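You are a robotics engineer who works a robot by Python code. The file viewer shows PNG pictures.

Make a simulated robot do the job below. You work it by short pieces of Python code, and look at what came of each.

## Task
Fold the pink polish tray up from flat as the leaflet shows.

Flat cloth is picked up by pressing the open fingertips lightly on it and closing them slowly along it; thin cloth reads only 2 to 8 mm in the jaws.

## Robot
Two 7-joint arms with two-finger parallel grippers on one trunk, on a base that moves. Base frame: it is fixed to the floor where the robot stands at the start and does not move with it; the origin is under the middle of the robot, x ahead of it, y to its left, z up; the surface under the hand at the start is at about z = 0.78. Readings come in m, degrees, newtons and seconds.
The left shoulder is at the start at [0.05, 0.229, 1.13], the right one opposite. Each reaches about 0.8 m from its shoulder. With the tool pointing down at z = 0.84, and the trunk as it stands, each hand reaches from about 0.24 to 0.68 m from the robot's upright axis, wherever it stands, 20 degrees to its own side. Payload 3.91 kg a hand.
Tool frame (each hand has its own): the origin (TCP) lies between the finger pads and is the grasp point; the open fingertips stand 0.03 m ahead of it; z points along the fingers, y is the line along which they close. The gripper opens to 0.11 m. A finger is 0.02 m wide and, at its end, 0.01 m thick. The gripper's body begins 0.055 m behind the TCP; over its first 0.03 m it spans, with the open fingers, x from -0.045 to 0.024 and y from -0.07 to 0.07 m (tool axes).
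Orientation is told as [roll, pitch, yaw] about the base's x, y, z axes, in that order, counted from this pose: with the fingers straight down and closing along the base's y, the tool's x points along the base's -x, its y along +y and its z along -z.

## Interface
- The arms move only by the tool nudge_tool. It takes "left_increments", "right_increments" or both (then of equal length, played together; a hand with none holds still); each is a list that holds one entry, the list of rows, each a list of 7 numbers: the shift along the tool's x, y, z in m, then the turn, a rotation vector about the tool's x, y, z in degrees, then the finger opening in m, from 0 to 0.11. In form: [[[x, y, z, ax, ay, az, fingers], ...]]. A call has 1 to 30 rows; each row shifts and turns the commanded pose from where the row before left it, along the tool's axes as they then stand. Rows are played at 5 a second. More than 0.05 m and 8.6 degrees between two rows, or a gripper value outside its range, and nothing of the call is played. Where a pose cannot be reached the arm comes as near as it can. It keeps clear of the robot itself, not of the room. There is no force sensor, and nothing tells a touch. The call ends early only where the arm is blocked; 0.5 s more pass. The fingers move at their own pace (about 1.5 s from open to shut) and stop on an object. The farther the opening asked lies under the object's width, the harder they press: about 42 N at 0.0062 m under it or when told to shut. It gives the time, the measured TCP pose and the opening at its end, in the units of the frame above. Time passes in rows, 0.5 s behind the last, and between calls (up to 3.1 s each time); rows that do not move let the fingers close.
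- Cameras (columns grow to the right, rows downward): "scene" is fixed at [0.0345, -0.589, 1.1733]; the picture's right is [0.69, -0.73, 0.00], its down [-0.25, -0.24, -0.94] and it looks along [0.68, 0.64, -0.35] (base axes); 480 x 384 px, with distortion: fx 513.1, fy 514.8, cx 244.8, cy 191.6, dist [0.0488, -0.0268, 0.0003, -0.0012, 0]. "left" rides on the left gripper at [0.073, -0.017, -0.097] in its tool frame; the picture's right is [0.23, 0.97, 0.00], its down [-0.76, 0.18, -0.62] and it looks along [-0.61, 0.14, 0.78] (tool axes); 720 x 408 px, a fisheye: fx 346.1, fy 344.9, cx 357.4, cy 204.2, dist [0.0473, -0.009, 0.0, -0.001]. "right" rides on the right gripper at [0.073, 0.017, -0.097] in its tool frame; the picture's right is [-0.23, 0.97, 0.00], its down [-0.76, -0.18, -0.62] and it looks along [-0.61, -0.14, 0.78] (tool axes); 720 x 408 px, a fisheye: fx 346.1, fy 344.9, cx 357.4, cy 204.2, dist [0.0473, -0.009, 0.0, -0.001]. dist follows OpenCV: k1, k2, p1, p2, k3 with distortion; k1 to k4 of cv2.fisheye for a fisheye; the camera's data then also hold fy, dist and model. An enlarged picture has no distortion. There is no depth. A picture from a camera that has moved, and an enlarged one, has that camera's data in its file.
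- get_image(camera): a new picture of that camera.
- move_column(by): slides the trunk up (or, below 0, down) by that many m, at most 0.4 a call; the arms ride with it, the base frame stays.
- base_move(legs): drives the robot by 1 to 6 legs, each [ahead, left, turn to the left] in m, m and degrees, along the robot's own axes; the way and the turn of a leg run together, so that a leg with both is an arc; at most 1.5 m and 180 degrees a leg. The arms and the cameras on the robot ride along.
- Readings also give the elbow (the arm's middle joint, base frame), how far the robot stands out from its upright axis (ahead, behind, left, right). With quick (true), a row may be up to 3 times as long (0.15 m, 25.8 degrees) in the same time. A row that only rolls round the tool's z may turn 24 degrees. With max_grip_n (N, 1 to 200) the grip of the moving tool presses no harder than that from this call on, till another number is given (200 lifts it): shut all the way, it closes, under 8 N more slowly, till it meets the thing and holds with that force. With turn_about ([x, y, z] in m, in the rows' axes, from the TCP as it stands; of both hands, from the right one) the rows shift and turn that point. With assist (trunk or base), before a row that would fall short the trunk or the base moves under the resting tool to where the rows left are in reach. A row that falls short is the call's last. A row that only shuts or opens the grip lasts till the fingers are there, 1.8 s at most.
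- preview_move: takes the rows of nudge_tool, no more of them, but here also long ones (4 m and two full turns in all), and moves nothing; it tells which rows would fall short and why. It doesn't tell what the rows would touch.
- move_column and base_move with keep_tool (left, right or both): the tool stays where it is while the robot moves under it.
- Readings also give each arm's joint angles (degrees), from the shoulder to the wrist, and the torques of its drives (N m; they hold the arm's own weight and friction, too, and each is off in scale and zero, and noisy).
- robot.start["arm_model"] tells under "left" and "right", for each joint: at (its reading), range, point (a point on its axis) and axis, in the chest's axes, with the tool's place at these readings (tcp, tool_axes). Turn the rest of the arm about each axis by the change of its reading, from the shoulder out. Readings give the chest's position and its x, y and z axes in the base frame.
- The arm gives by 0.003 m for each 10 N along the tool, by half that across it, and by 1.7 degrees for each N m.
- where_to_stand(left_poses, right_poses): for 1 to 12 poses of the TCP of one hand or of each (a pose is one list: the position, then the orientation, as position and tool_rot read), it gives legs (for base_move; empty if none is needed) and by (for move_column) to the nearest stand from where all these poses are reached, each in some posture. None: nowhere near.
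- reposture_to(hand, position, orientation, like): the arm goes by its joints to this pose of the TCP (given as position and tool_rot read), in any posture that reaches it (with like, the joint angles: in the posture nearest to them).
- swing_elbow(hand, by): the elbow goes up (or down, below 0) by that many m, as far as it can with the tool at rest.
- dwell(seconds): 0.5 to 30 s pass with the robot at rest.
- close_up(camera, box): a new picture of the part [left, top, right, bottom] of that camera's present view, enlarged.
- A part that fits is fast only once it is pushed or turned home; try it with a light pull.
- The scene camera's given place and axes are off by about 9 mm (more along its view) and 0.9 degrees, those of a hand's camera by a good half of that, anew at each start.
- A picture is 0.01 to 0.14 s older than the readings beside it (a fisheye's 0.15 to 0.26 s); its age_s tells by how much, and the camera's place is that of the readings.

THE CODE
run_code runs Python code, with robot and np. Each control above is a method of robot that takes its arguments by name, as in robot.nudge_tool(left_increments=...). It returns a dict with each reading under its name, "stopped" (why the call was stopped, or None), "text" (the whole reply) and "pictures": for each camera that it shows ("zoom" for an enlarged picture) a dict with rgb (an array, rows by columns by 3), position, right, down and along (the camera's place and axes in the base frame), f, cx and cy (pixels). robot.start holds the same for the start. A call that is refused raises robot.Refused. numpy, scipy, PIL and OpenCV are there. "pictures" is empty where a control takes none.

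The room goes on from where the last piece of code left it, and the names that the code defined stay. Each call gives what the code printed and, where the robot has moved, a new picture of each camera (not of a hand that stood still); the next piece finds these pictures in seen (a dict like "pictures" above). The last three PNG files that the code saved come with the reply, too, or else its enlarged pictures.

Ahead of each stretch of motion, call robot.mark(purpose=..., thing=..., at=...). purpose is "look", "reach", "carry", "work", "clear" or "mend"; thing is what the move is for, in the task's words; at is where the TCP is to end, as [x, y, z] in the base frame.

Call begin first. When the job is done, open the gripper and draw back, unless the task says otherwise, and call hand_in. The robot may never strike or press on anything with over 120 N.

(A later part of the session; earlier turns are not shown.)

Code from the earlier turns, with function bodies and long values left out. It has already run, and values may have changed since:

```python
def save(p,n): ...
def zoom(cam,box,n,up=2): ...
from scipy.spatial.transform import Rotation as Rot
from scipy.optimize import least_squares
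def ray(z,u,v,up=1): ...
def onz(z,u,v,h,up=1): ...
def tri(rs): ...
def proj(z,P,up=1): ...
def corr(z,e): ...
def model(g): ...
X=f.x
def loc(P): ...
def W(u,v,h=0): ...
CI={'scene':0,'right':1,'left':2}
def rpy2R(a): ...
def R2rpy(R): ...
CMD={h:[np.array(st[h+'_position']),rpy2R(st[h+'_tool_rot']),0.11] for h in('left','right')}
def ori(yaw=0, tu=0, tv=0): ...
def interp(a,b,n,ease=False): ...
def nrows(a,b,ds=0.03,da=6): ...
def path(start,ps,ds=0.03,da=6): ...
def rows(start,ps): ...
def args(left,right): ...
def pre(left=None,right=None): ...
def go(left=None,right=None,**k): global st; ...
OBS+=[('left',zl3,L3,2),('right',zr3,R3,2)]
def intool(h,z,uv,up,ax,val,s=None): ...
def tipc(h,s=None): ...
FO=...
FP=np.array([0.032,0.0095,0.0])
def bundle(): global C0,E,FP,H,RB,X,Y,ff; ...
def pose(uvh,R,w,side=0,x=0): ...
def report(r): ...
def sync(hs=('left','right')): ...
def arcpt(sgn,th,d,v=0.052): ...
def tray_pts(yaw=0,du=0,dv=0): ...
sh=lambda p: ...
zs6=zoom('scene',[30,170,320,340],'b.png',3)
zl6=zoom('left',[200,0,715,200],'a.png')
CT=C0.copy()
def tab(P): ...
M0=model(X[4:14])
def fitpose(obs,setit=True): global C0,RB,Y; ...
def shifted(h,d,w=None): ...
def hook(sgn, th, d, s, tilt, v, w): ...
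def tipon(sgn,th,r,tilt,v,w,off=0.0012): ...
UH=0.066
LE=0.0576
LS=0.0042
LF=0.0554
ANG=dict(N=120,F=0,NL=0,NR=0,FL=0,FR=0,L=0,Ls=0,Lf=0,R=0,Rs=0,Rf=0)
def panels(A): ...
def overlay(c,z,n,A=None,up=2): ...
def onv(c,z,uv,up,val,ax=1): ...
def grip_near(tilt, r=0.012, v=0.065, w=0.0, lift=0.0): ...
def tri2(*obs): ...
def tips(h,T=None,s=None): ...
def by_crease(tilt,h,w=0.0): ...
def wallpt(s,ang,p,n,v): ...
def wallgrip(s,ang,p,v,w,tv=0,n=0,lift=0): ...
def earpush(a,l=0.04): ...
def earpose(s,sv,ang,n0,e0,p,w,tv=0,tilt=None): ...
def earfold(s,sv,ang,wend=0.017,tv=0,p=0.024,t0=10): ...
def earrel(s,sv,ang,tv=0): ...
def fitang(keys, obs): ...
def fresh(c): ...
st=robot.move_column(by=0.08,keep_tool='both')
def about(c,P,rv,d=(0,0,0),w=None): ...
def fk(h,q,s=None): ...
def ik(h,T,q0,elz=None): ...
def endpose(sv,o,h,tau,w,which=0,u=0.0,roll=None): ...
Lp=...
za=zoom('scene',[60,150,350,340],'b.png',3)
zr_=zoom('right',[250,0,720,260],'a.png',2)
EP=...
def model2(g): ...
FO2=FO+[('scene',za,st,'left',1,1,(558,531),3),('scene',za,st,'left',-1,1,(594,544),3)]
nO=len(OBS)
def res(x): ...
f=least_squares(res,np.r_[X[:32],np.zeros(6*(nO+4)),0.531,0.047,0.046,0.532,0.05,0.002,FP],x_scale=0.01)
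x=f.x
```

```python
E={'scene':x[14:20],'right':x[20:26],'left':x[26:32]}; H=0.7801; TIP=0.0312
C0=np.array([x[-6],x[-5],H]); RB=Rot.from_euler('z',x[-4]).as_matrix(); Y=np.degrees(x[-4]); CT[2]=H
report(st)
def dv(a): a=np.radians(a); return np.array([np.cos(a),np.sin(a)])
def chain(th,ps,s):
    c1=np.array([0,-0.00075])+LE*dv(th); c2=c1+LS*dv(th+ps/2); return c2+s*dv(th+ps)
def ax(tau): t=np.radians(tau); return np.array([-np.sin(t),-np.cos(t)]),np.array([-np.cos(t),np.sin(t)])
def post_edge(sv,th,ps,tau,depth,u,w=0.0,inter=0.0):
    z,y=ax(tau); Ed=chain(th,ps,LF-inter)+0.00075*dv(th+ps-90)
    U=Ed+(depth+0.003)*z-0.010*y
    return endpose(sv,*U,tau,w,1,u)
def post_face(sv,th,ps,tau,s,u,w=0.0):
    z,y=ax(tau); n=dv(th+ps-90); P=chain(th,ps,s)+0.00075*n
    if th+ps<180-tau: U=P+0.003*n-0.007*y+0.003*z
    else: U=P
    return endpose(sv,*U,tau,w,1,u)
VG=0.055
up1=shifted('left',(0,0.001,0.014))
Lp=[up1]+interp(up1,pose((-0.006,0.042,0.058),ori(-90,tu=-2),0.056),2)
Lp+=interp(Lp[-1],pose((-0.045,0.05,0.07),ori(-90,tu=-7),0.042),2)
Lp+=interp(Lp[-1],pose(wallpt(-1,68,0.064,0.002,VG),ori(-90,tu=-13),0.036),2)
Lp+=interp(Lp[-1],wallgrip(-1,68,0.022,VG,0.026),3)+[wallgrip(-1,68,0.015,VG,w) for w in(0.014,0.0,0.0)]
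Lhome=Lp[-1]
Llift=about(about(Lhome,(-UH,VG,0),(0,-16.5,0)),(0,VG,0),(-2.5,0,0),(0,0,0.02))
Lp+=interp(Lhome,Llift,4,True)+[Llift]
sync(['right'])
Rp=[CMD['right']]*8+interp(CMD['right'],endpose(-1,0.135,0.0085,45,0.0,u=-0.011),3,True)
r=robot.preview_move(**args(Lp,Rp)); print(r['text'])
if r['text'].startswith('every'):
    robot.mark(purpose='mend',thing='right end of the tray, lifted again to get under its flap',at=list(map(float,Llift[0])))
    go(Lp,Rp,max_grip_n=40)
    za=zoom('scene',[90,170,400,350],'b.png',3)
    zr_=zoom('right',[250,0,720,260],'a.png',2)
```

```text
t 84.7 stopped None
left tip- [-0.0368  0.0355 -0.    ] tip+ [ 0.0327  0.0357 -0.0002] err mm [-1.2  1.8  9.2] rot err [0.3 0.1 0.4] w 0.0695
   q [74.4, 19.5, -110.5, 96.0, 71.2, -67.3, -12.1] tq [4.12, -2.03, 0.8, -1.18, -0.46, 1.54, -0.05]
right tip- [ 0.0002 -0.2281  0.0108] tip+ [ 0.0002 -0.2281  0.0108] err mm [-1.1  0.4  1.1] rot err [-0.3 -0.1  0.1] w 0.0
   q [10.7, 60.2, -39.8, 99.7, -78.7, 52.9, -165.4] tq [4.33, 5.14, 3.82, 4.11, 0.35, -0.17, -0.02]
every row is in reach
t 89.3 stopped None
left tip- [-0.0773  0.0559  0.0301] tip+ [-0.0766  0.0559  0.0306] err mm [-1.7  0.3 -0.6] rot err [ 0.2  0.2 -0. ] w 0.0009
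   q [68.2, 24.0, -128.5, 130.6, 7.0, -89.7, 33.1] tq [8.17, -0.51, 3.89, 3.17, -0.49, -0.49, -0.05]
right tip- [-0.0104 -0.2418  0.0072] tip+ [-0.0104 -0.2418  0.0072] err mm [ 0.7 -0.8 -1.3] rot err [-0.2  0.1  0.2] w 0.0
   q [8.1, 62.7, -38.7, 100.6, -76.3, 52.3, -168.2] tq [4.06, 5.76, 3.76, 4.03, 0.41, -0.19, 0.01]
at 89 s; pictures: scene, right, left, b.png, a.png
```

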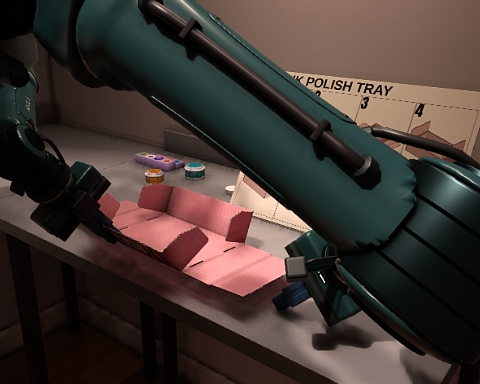

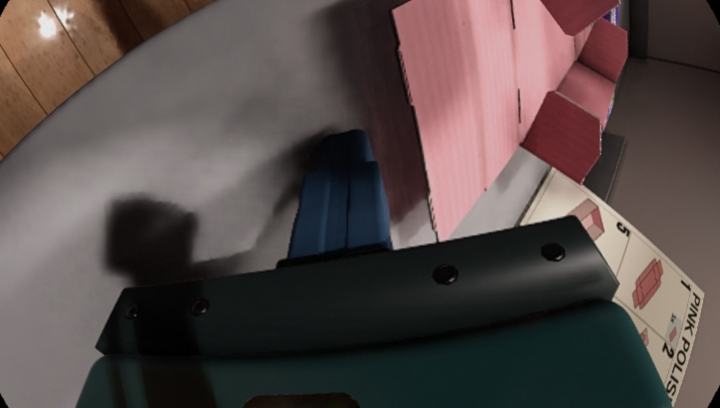

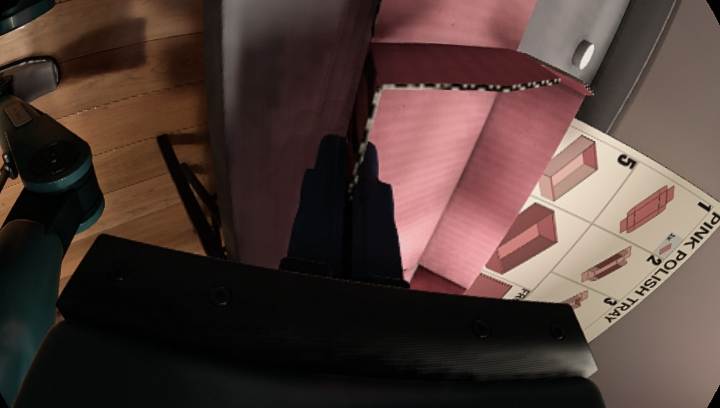

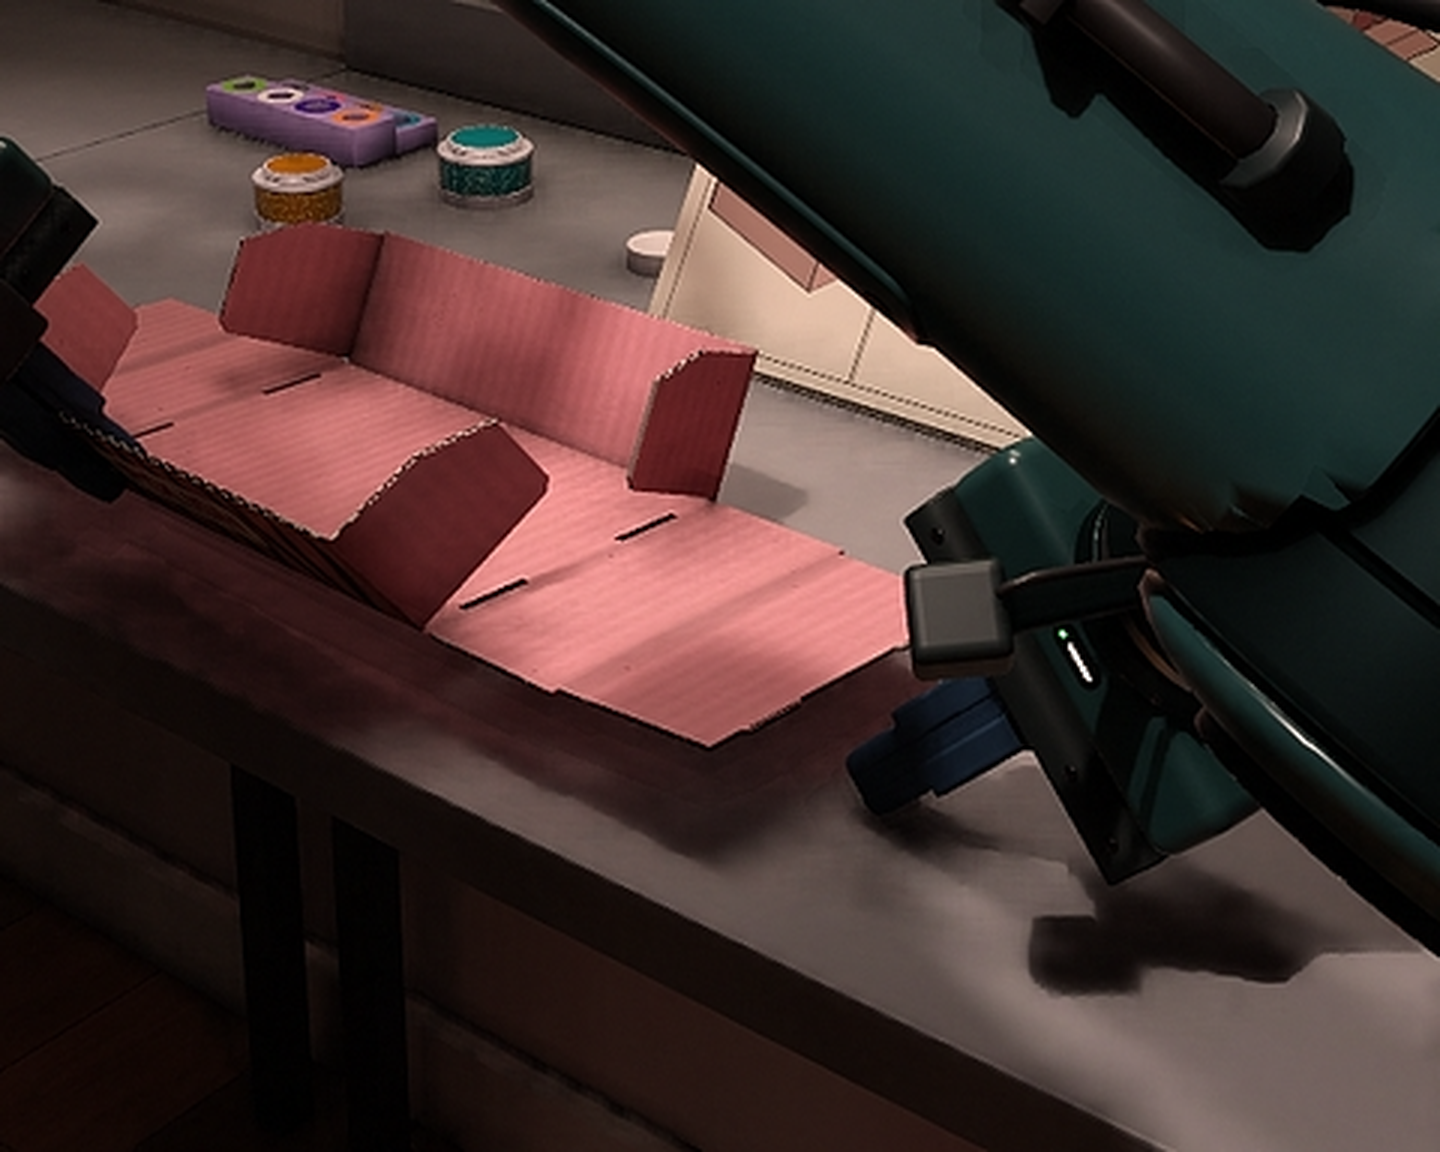

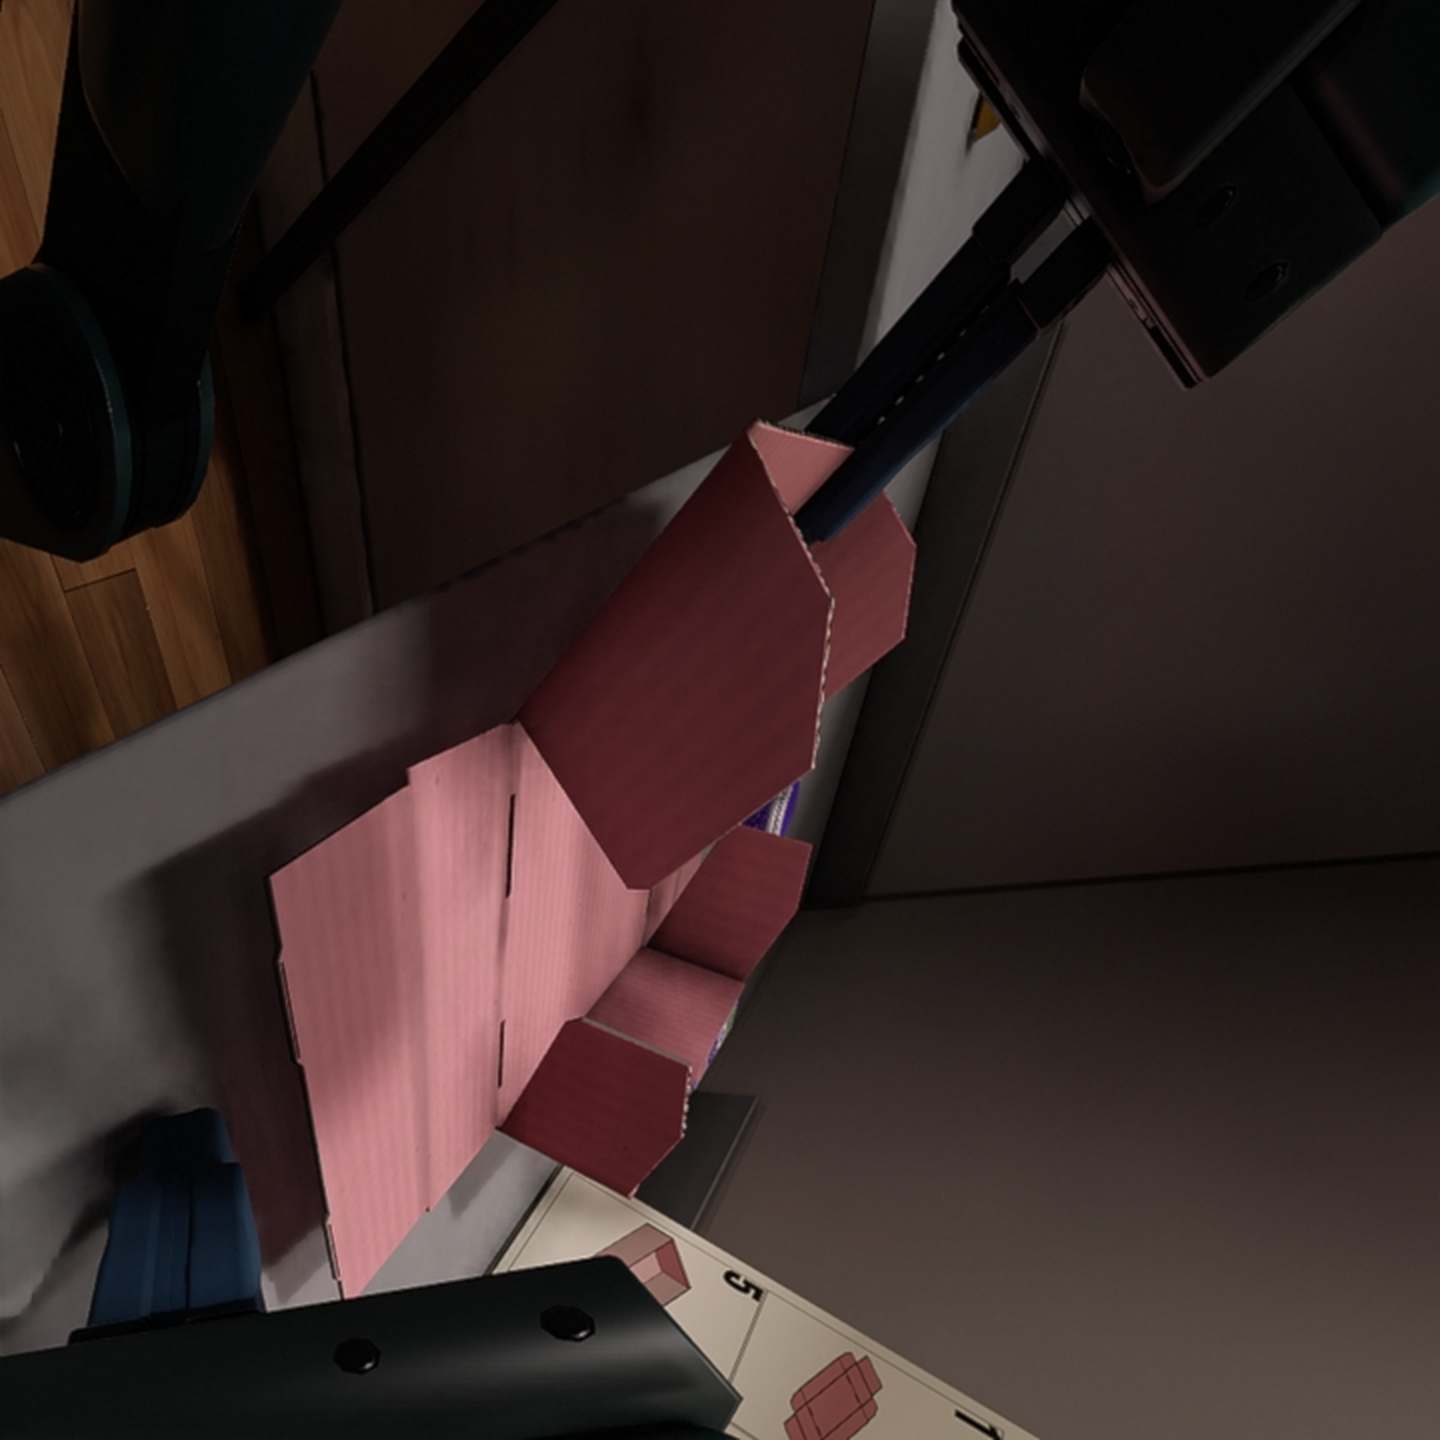

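```python
p1,e=tri2(('scene',za,(709,745),3),('right',zr_,(270,876),2)); print('RtN',p1,e)
print('endN',tri2(('scene',za,(554,693),3),('right',zr_,(408,769),2)))
print('endF',tri2(('scene',za,(845,551),3),('right',zr_,(428,1211),2)))
UU=-0.012
Lset=about(Lhome,(-UH,VG,0),(0,4,0),(0,0,-0.0003))
Rp=[endpose(-1,o,0.0095,45,0.0,u=UU) for o in(0.127,0.117,0.1105)]
Rp+=[post_edge(-1,*a,UU) for a in[(9,10,46,.013),(11,12,47,.014),(14,15,48,.015),(18,17,49,.016),(23,19,50,.016)]]
Rp+=[post_face(-1,th,ps,tau,0.039,UU,w) for th,ps,tau,w in[(31,18,50,0),(41,18,50,0),(52,18,50,0.006),(63,18,50,.016),(73,18,49,.026),(82,19,48,.036),(89,21,46,.046)]]
Lp=[CMD['left']]*3+interp(CMD['left'],Lset,4,True)
for t in Rp: print(loc(t[0]+t[1]@[0,t[2]/2,TIP]),loc(t[0]+t[1]@[0,-t[2]/2,TIP]))
r=robot.preview_move(**args(Lp,Rp)); print(r['text'])
if r['text'].startswith('every') and abs(p1[1]+0.223)<0.004:
    robot.mark(purpose='work',thing='right end wall of the tray',at=list(map(float,Rp[-1][0])))
    go(Lp,Rp)
    za=zoom('scene',[60,130,350,340],'b.png',2); ANG.update(R=89,Rs=10,Rf=10,N=72,NR=88,FR=88); overlay('scene',za,'b.png',up=3)
```

```text
RtN [-0.0646 -0.2231  0.0343] [0.3 0.3]
endN (array([-0.0707, -0.1649,  0.0296]), array([0.4, 0.4]))
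endF (array([ 0.0543, -0.1722,  0.0329]), array([0.2, 0.2]))
[-0.012  -0.233   0.0095] [-0.012  -0.233   0.0095]
[-0.012  -0.223   0.0095] [-0.012  -0.223   0.0095]
[-0.012  -0.2165  0.0095] [-0.012  -0.2165  0.0095]
[-0.012  -0.215   0.0083] [-0.012  -0.215   0.0083]
[-0.012  -0.2122  0.0135] [-0.012  -0.2122  0.0135]
[-0.012  -0.2079  0.0215] [-0.012  -0.2079  0.0215]
[-0.012  -0.2026  0.0301] [-0.012  -0.2026  0.0301]
[-0.012  -0.1961  0.0407] [-0.012  -0.1961  0.0407]
[-0.012  -0.1892  0.0513] [-0.012  -0.1892  0.0513]
[-0.012  -0.1777  0.0645] [-0.012  -0.1777  0.0645]
[-0.012  -0.1626  0.0764] [-0.0125 -0.1664  0.0718]
[-0.012  -0.1455  0.0852] [-0.0133 -0.1557  0.073 ]
[-0.012  -0.1288  0.0903] [-0.0139 -0.1458  0.0707]
[-0.012  -0.1126  0.0923] [-0.0144 -0.1366  0.0656]
[-0.012  -0.0992  0.0918] [-0.0146 -0.1311  0.0588]
every row is in reach
t 92.9 stopped None
left tip- [-0.0723  0.0555  0.0138] tip+ [-0.0714  0.0555  0.0141] err mm [-1.2  0.4  0.7] rot err [0.1 0.  0.2] w 0.0009
   q [74.3, 25.4, -120.9, 123.6, 37.1, -74.2, 19.5] tq [9.62, -0.31, 4.82, 2.5, -0.26, -0.18, -0.02]
right tip- [-0.0142 -0.1319  0.0583] tip+ [-0.0116 -0.1001  0.0915] err mm [ 0.5 -0.9 -0.5] rot err [0.2 0.  0. ] w 0.0461
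   q [20.1, 53.3, -45.9, 115.4, -96.3, 53.6, -136.1] tq [4.32, 3.82, 3.89, 5.43, 0.24, -0.37, 0.05]
at 93 s; pictures: scene, right, left, b.png
```

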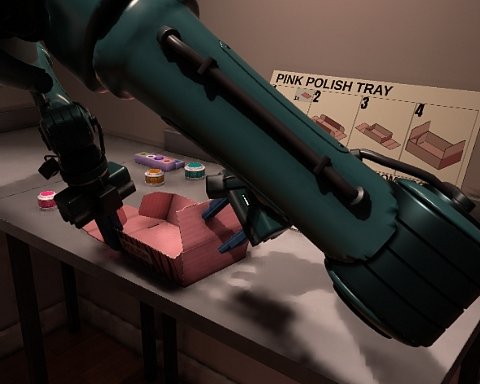

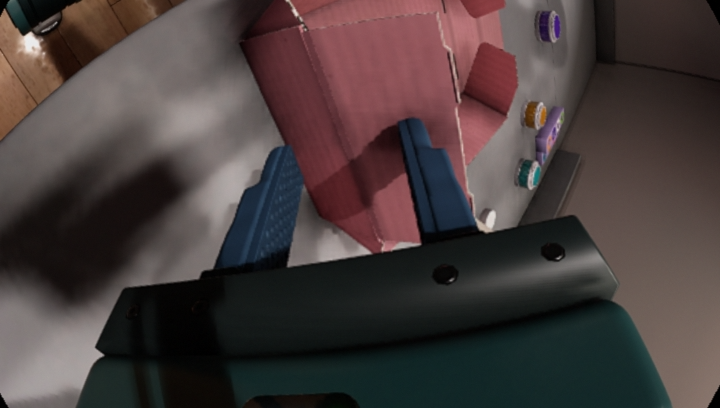

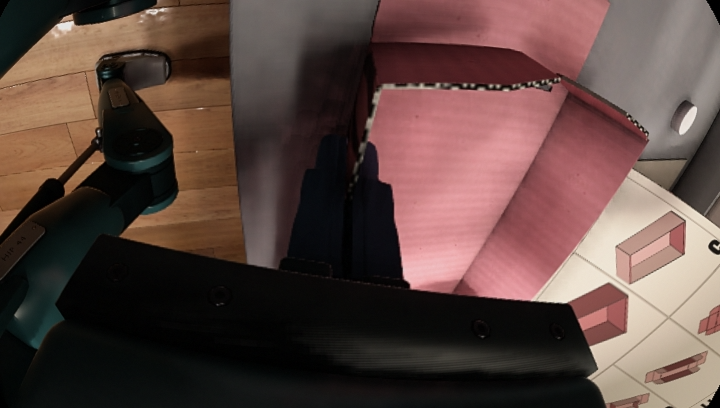

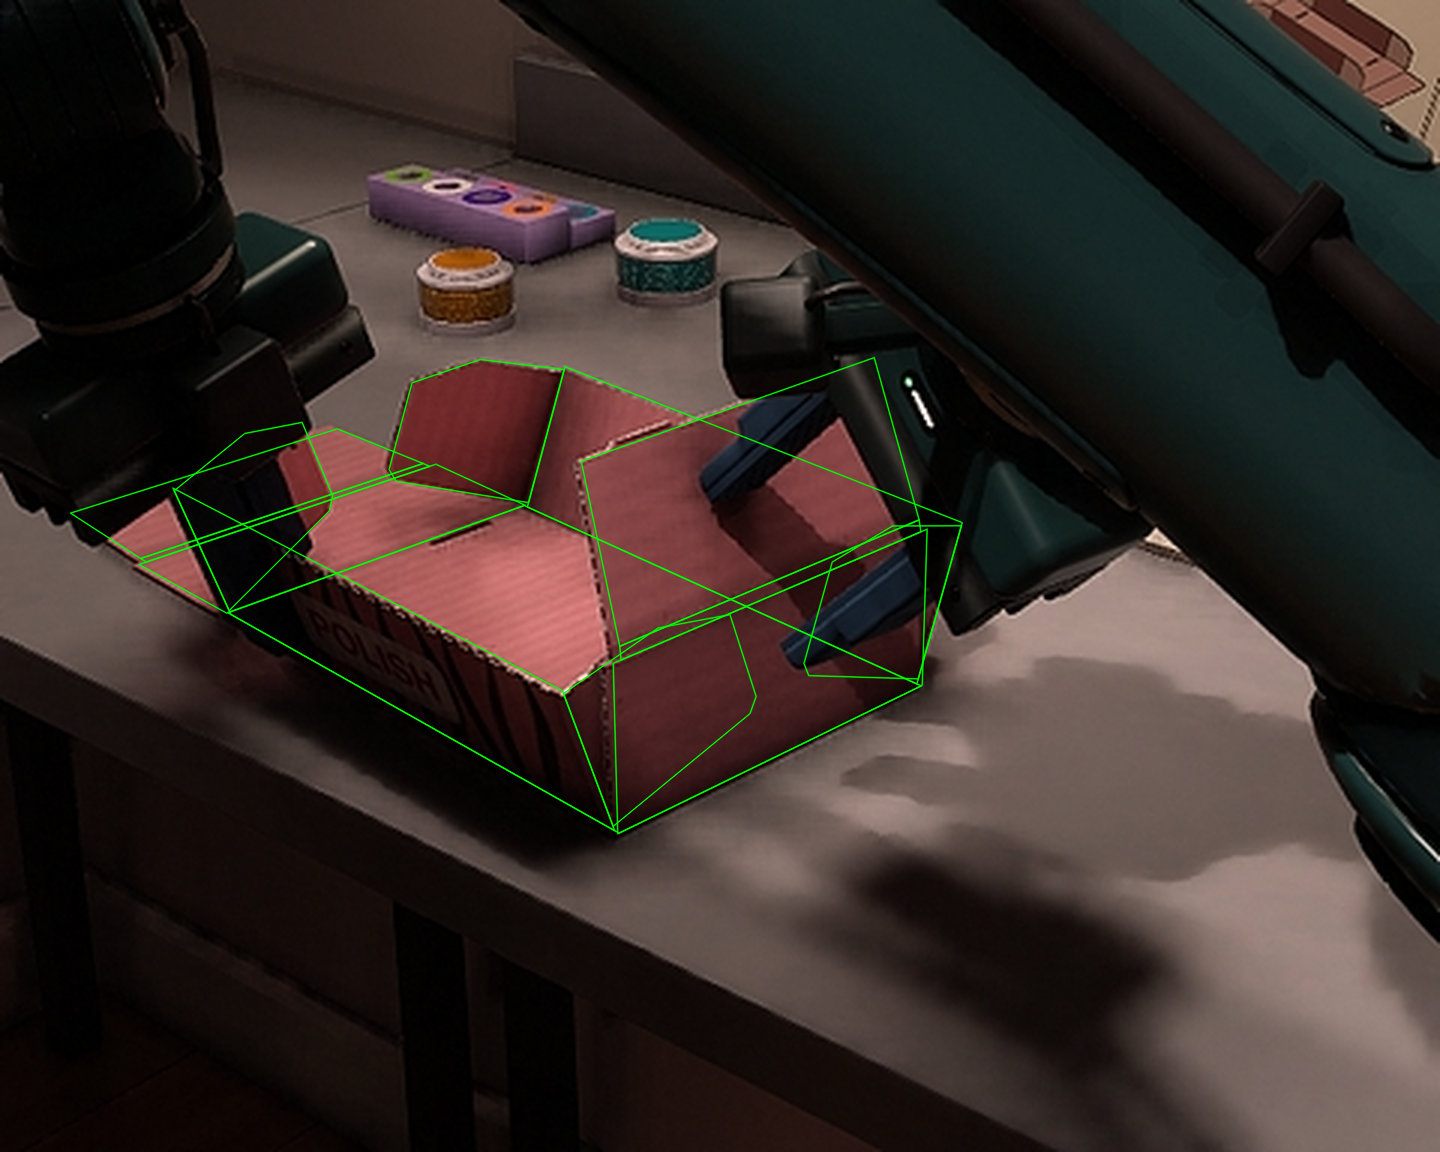

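```python
Rp=[post_face(-1,th,ps,tau,0.039,UU,w) for th,ps,tau,w in[(92,30,44,.054),(93,42,41,.056),(93,53,37,.056),(92.5,63,34,.055),(92,71,31,.054)]]
for t in Rp: print(loc(t[0]+t[1]@[0,t[2]/2,TIP]),loc(t[0]+t[1]@[0,-t[2]/2,TIP]))
robot.mark(purpose='work',thing='right end flap of the tray',at=list(map(float,Rp[-1][0])))
go(None,Rp+[Rp[-1]])
za=zoom('scene',[130,170,280,300],'b.png',2); ANG.update(R=92,Rs=35,Rf=35,N=72,NR=95,FR=95); overlay('scene',za,'c.png',up=2)
zr_=zoom('right',[200,0,520,260],'a.png',2)
```

```text
[-0.012  -0.0882  0.0889] [-0.0145 -0.127   0.0514]
[-0.012  -0.0797  0.084 ] [-0.0138 -0.1219  0.0473]
[-0.012  -0.069   0.0829] [-0.0126 -0.1137  0.0492]
[-0.012  -0.066   0.0771] [-0.012  -0.1116  0.0464]
[-0.012  -0.0644  0.0723] [-0.012  -0.1106  0.0445]
t 94.4 stopped None
left tip- [-0.0723  0.0554  0.0137] tip+ [-0.0714  0.0554  0.014 ] err mm [-1.2  0.3  0.6] rot err [0.1 0.  0.2] w 0.0009
   q [74.3, 25.4, -120.9, 123.6, 37.1, -74.3, 19.5] tq [9.46, -0.12, 4.8, 2.53, -0.41, -0.25, -0.03]
right tip- [-0.0117 -0.1107  0.0444] tip+ [-0.0116 -0.0646  0.0725] err mm [ 0.4 -0.3 -0. ] rot err [ 0.3 -0.  -0. ] w 0.054
   q [30.0, 43.5, -54.7, 115.9, -115.6, 68.1, -120.0] tq [5.46, 1.86, 3.84, 4.53, 0.14, -0.23, 0.0]
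at 96 s; pictures: scene, right, b.png, c.png, a.png
```

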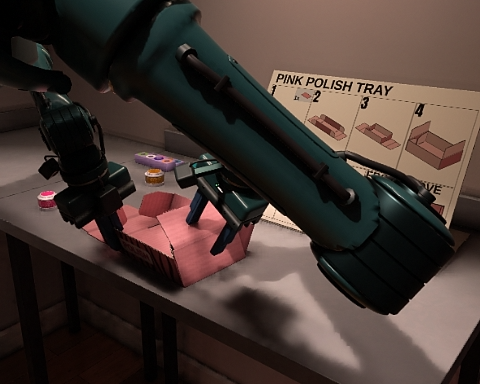

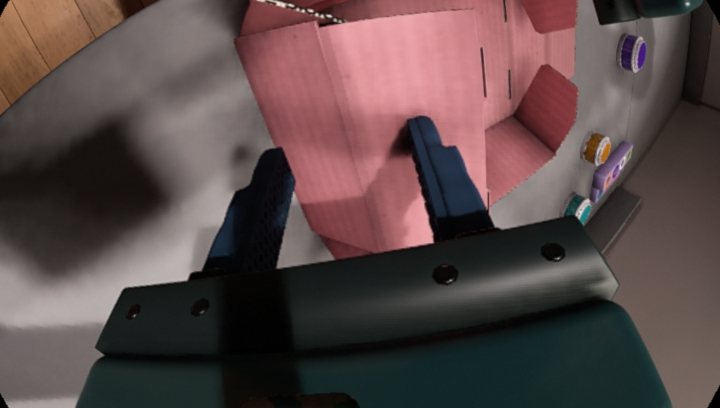

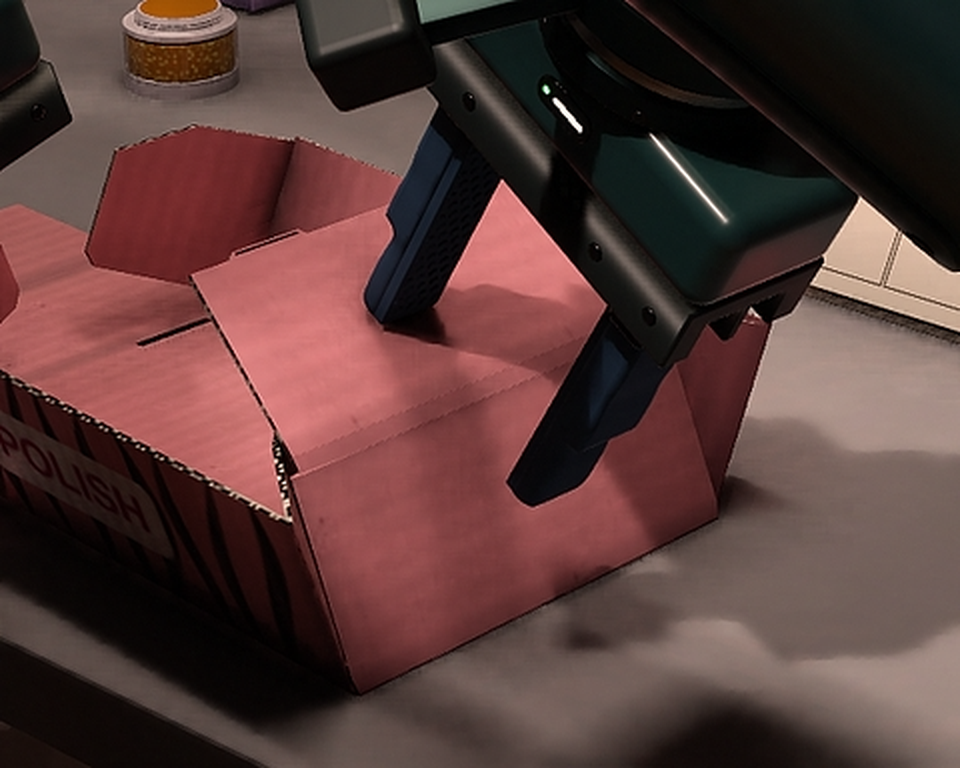

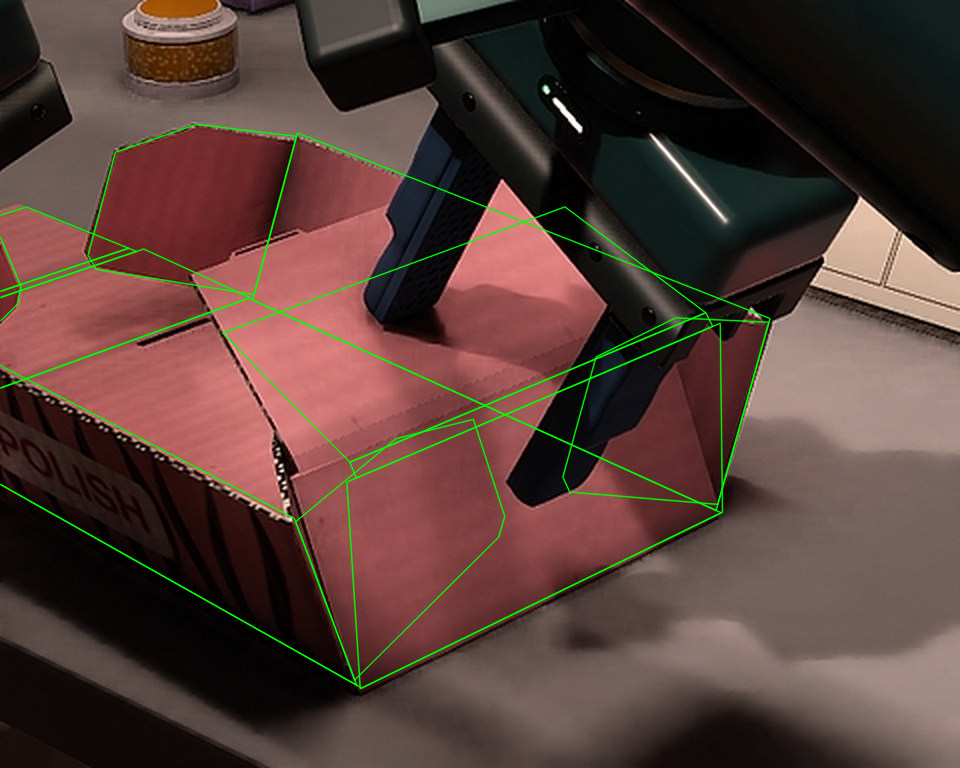

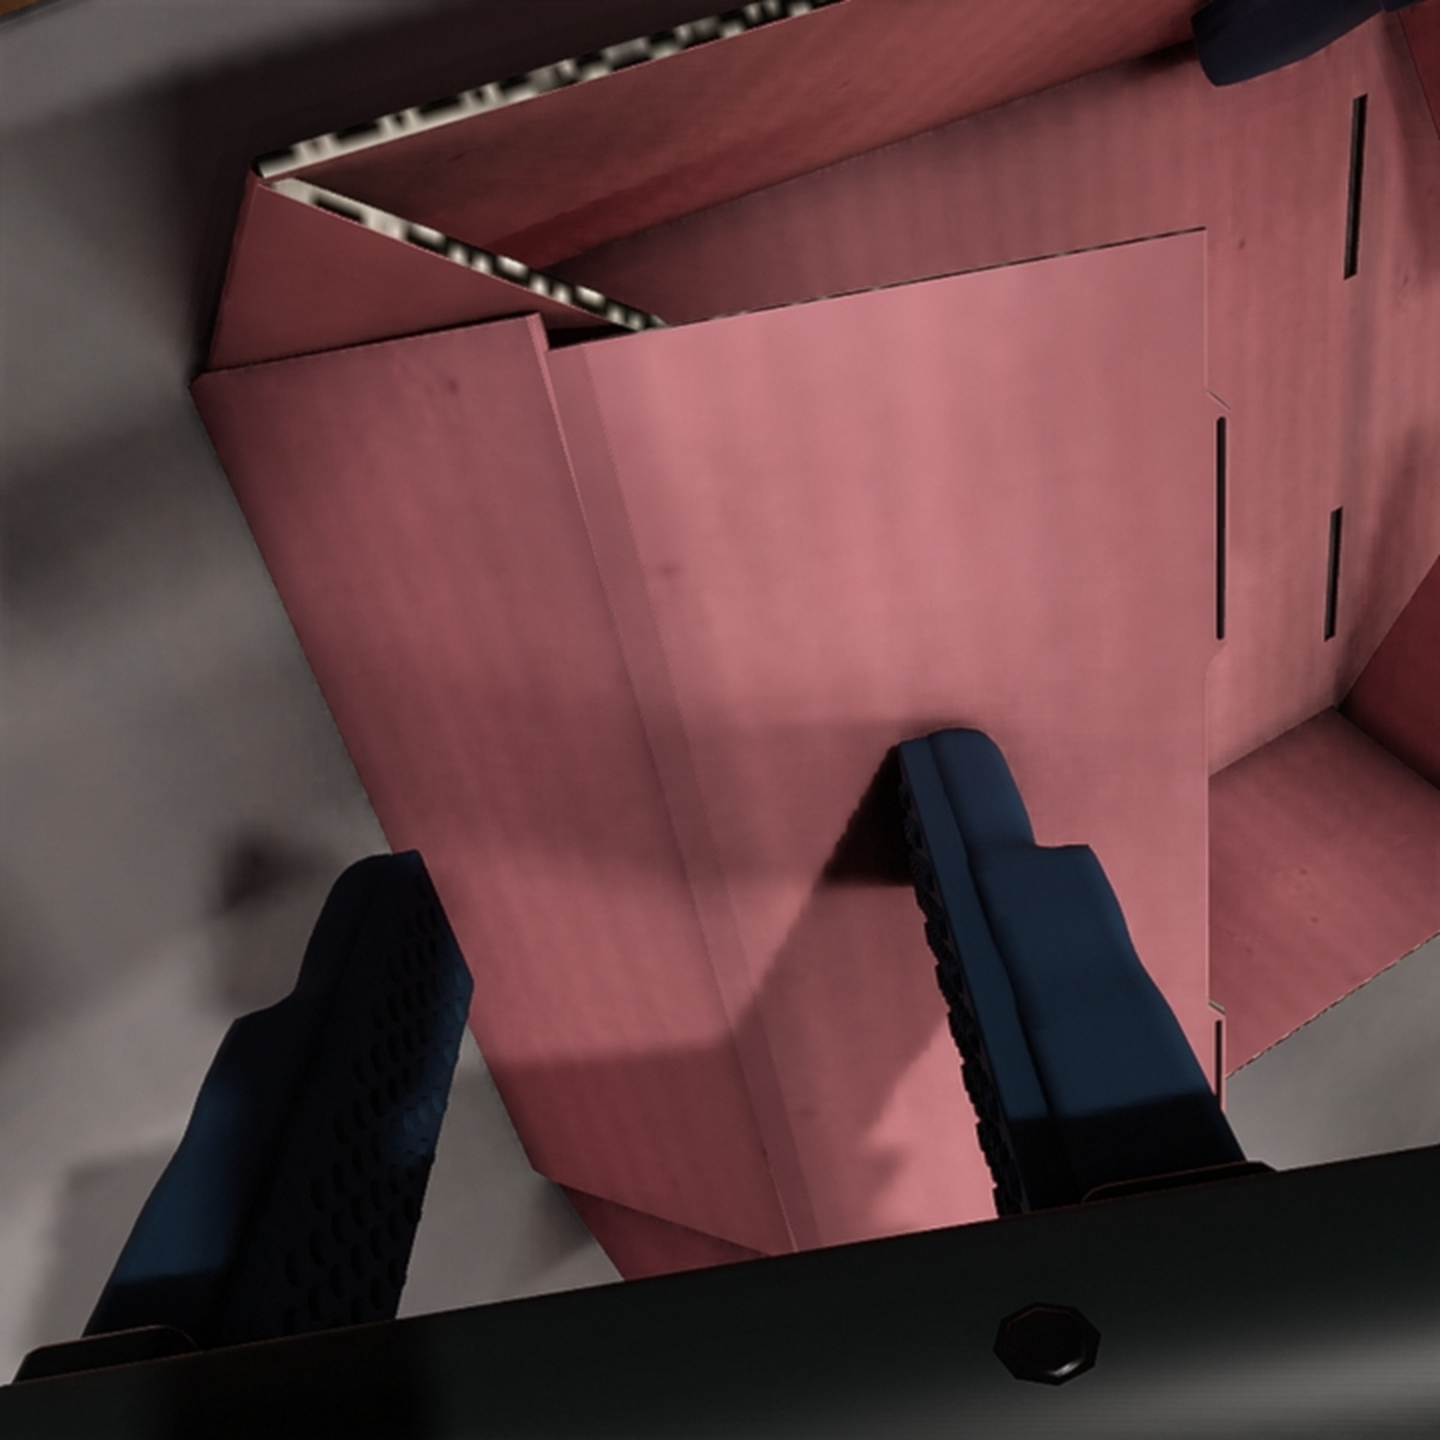

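```python
fitang(['R','Rf'],[('scene',za,'R',1,(294,476),2),('scene',za,'Rf',1,(191,275),2),('right',zr_,'R',1,(535,316),2),('right',zr_,'Rf',1,(1205,229),2)]); print(ANG)
Lup=about(Lset,(-UH,VG,-0.00075),(0,17.5,0))
Rp=[post_face(-1,th,ps,tau,s,UU,w) for th,ps,tau,s,w in[(98,41,34,.030,.056),(92,37,37,.035,.056),(88,34,40,.039,.056),(88,34,40,.039,.056),(88,34,40,.039,.056)]]
Lp=[Lset]+interp(Lset,Lup,4,True)
Rp+=[post_face(-1,th,ps,tau,0.039,UU,w) for th,ps,tau,w in[(90.5,44,38,.056),(90.5,55,35,.055),(90.5,65,32,.053),(90.5,74,28,.05),(90.5,81,25,.049),(90.5,81,25,.049)]]
for t in Rp: print(loc(t[0]+t[1]@[0,t[2]/2,TIP]),loc(t[0]+t[1]@[0,-t[2]/2,TIP]))
robot.mark(purpose='mend',thing='right end flap of the tray',at=list(map(float,Rp[-1][0])))
go(Lp,Rp)
za=zoom('scene',[130,170,280,300],'b.png',2); ANG.update(R=90.5,Rs=40,Rf=40,N=89.5,NR=90,FR=100); overlay('scene',za,'b.png',up=3)
zr_=zoom('right',[200,0,520,260],'a.png',2)
```

```text
{'R': np.float64(117.1), 'Rf': np.float64(-11.2)} [-9. -3. -8.  4. 15. 17. -9. 20.]
{'N': 72, 'F': 68, 'NL': np.float64(75.89291112758673), 'NR': 95, 'FL': 78, 'FR': 95, 'L': 0, 'Ls': 0, 'Lf': 0, 'R': np.float64(117.05372217633101), 'Rs': 35, 'Rf': np.float64(-11.179262121969966)}
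[-0.012  -0.0799  0.0761] [-0.012  -0.1264  0.0448]
[-0.012  -0.0872  0.0837] [-0.0126 -0.1319  0.05  ]
[-0.012  -0.0929  0.0891] [-0.0135 -0.1358  0.0532]
[-0.012  -0.0929  0.0891] [-0.0135 -0.1358  0.0532]
[-0.012  -0.0929  0.0891] [-0.0135 -0.1358  0.0532]
[-0.012  -0.0829  0.0845] [-0.0129 -0.127   0.05  ]
[-0.012  -0.0718  0.0833] [-0.012  -0.1169  0.0517]
[-0.012  -0.068   0.0772] [-0.012  -0.113   0.0491]
[-0.012  -0.0656  0.0713] [-0.012  -0.1097  0.0479]
[-0.012  -0.0643  0.0665] [-0.012  -0.1087  0.0458]
[-0.012  -0.0643  0.0665] [-0.012  -0.1087  0.0458]
t 100.1 stopped None
left tip- [-0.0658  0.0553  0.0172] tip+ [-0.0646  0.0553  0.0173] err mm [-0.2  0.3  3.2] rot err [-0.  -2.2 -0.1] w 0.0012
   q [78.1, 25.6, -116.5, 114.9, 62.4, -67.1, 2.6] tq [8.03, 0.38, 3.17, 0.73, 0.58, 0.1, 0.02]
right tip- [-0.0116 -0.107   0.0462] tip+ [-0.0118 -0.0623  0.0674] err mm [0.4 1.6 0.6] rot err [0.4 0.1 0.3] w 0.0494
   q [33.5, 40.5, -57.7, 115.5, -119.5, 74.2, -115.5] tq [5.17, 1.6, 2.88, 4.3, 0.08, -0.28, -0.05]
at 100 s; pictures: scene, right, left, b.png, a.png
```

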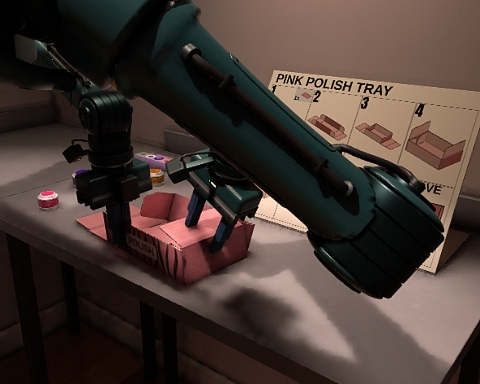

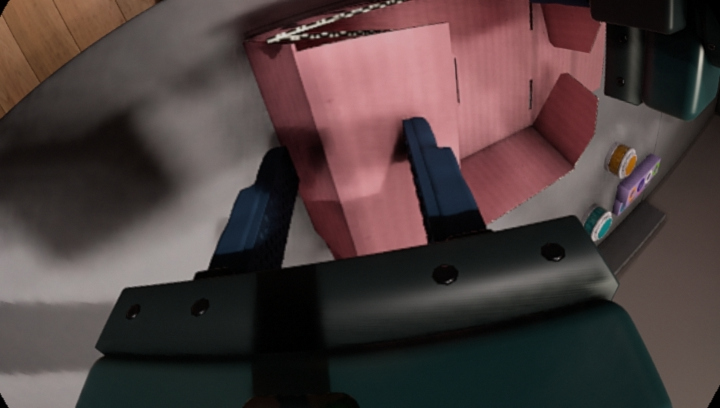

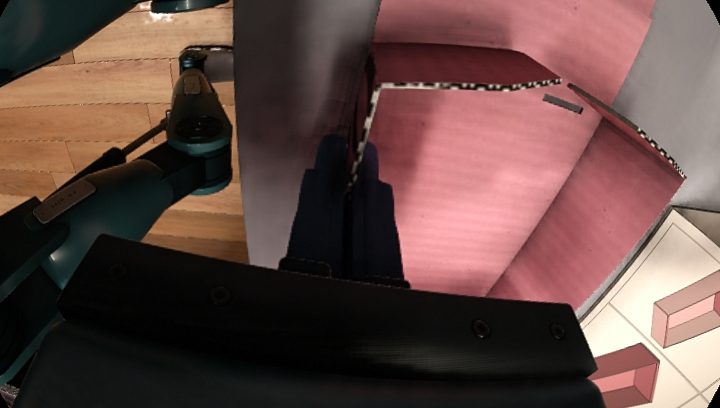

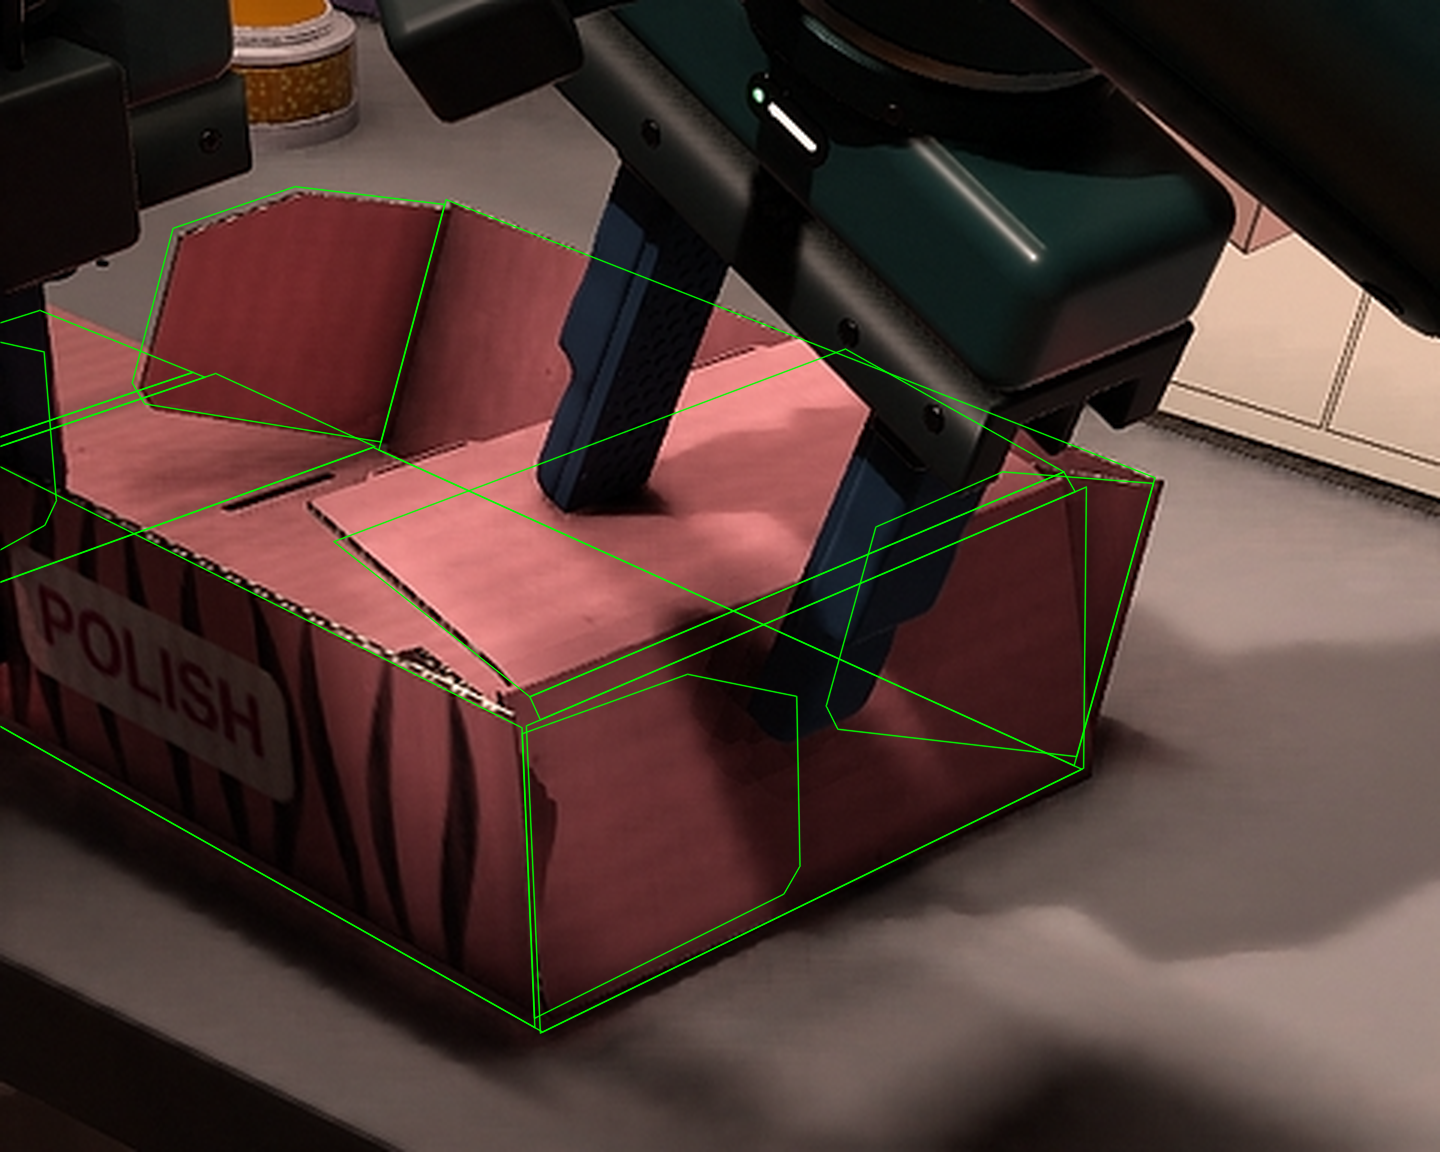

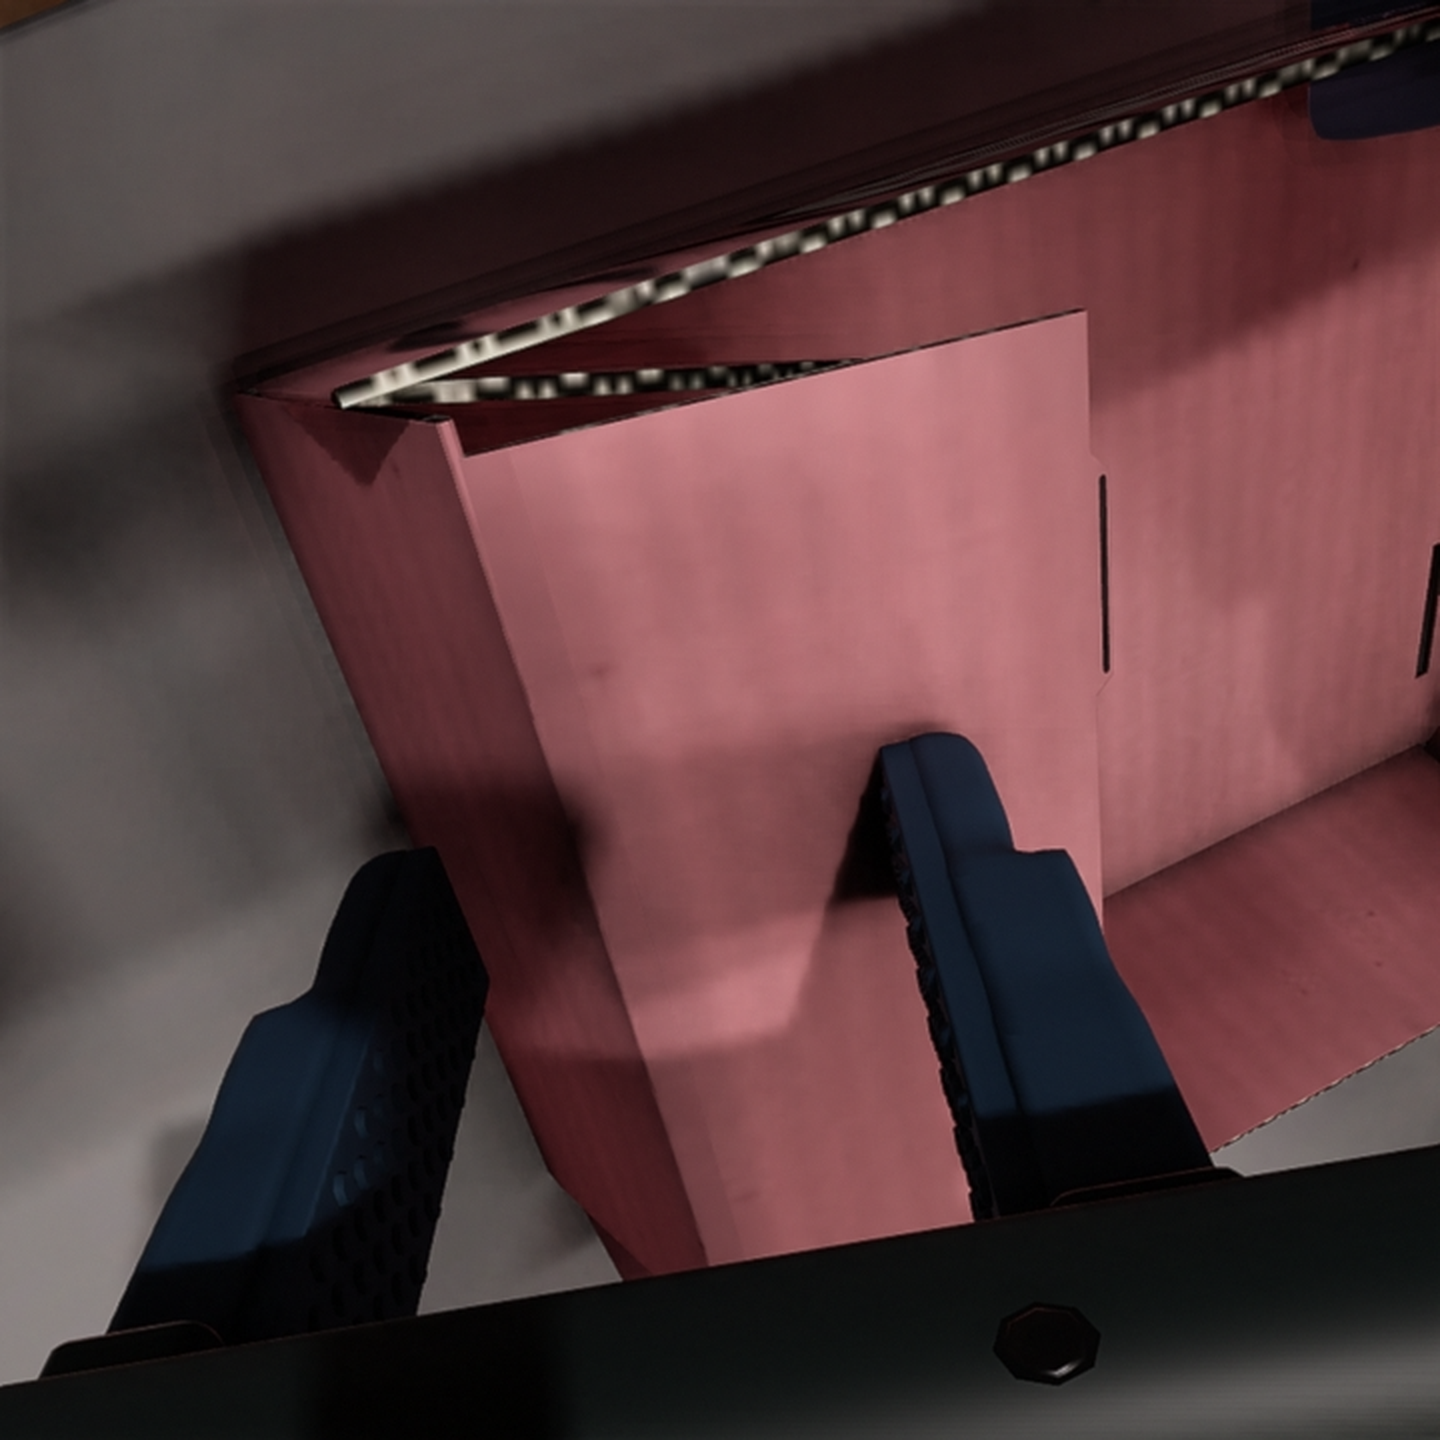

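```python
Lp=interp(Lup,about(Lset,(-UH,VG,-0.00075),(0,9.5,0)),3); Lp+=[Lp[-1]]*2
c=CMD['right']
Rp=[c]+[shifted('right',(0,-d,0.0003)) for d in(0.003,0.006,0.0075,0.0075)]
robot.mark(purpose='mend',thing='near right ear of the tray, wedged by the end wall',at=list(map(float,Rp[-1][0])))
go(Lp,Rp)
za=zoom('scene',[130,170,280,300],'b.png',2); ANG.update(R=90,Rs=40,Rf=40,N=81.5,NR=90,FR=100); overlay('scene',za,'b.png',up=3)
zr_=zoom('right',[200,0,520,260],'a.png',2)
```

```text
t 101.2 stopped None
left tip- [-0.0695  0.0553  0.0145] tip+ [-0.0681  0.0553  0.0147] err mm [-0.5  0.2  0.8] rot err [0.1 0.  0.3] w 0.0014
   q [76.9, 25.9, -118.2, 118.8, 52.4, -68.8, 10.0] tq [9.28, 0.53, 3.97, 2.12, 0.41, -0.22, -0.14]
right tip- [-0.0109 -0.1166  0.0468] tip+ [-0.0111 -0.0718  0.0682] err mm [ 1.1 -0.5  1. ] rot err [0.5 0.1 0.3] w 0.0497
   q [32.4, 41.8, -56.2, 116.3, -118.9, 74.5, -116.6] tq [4.64, 2.85, 3.41, 4.67, -0.08, -0.09, -0.01]
at 101 s; pictures: scene, right, left, b.png, a.png
```

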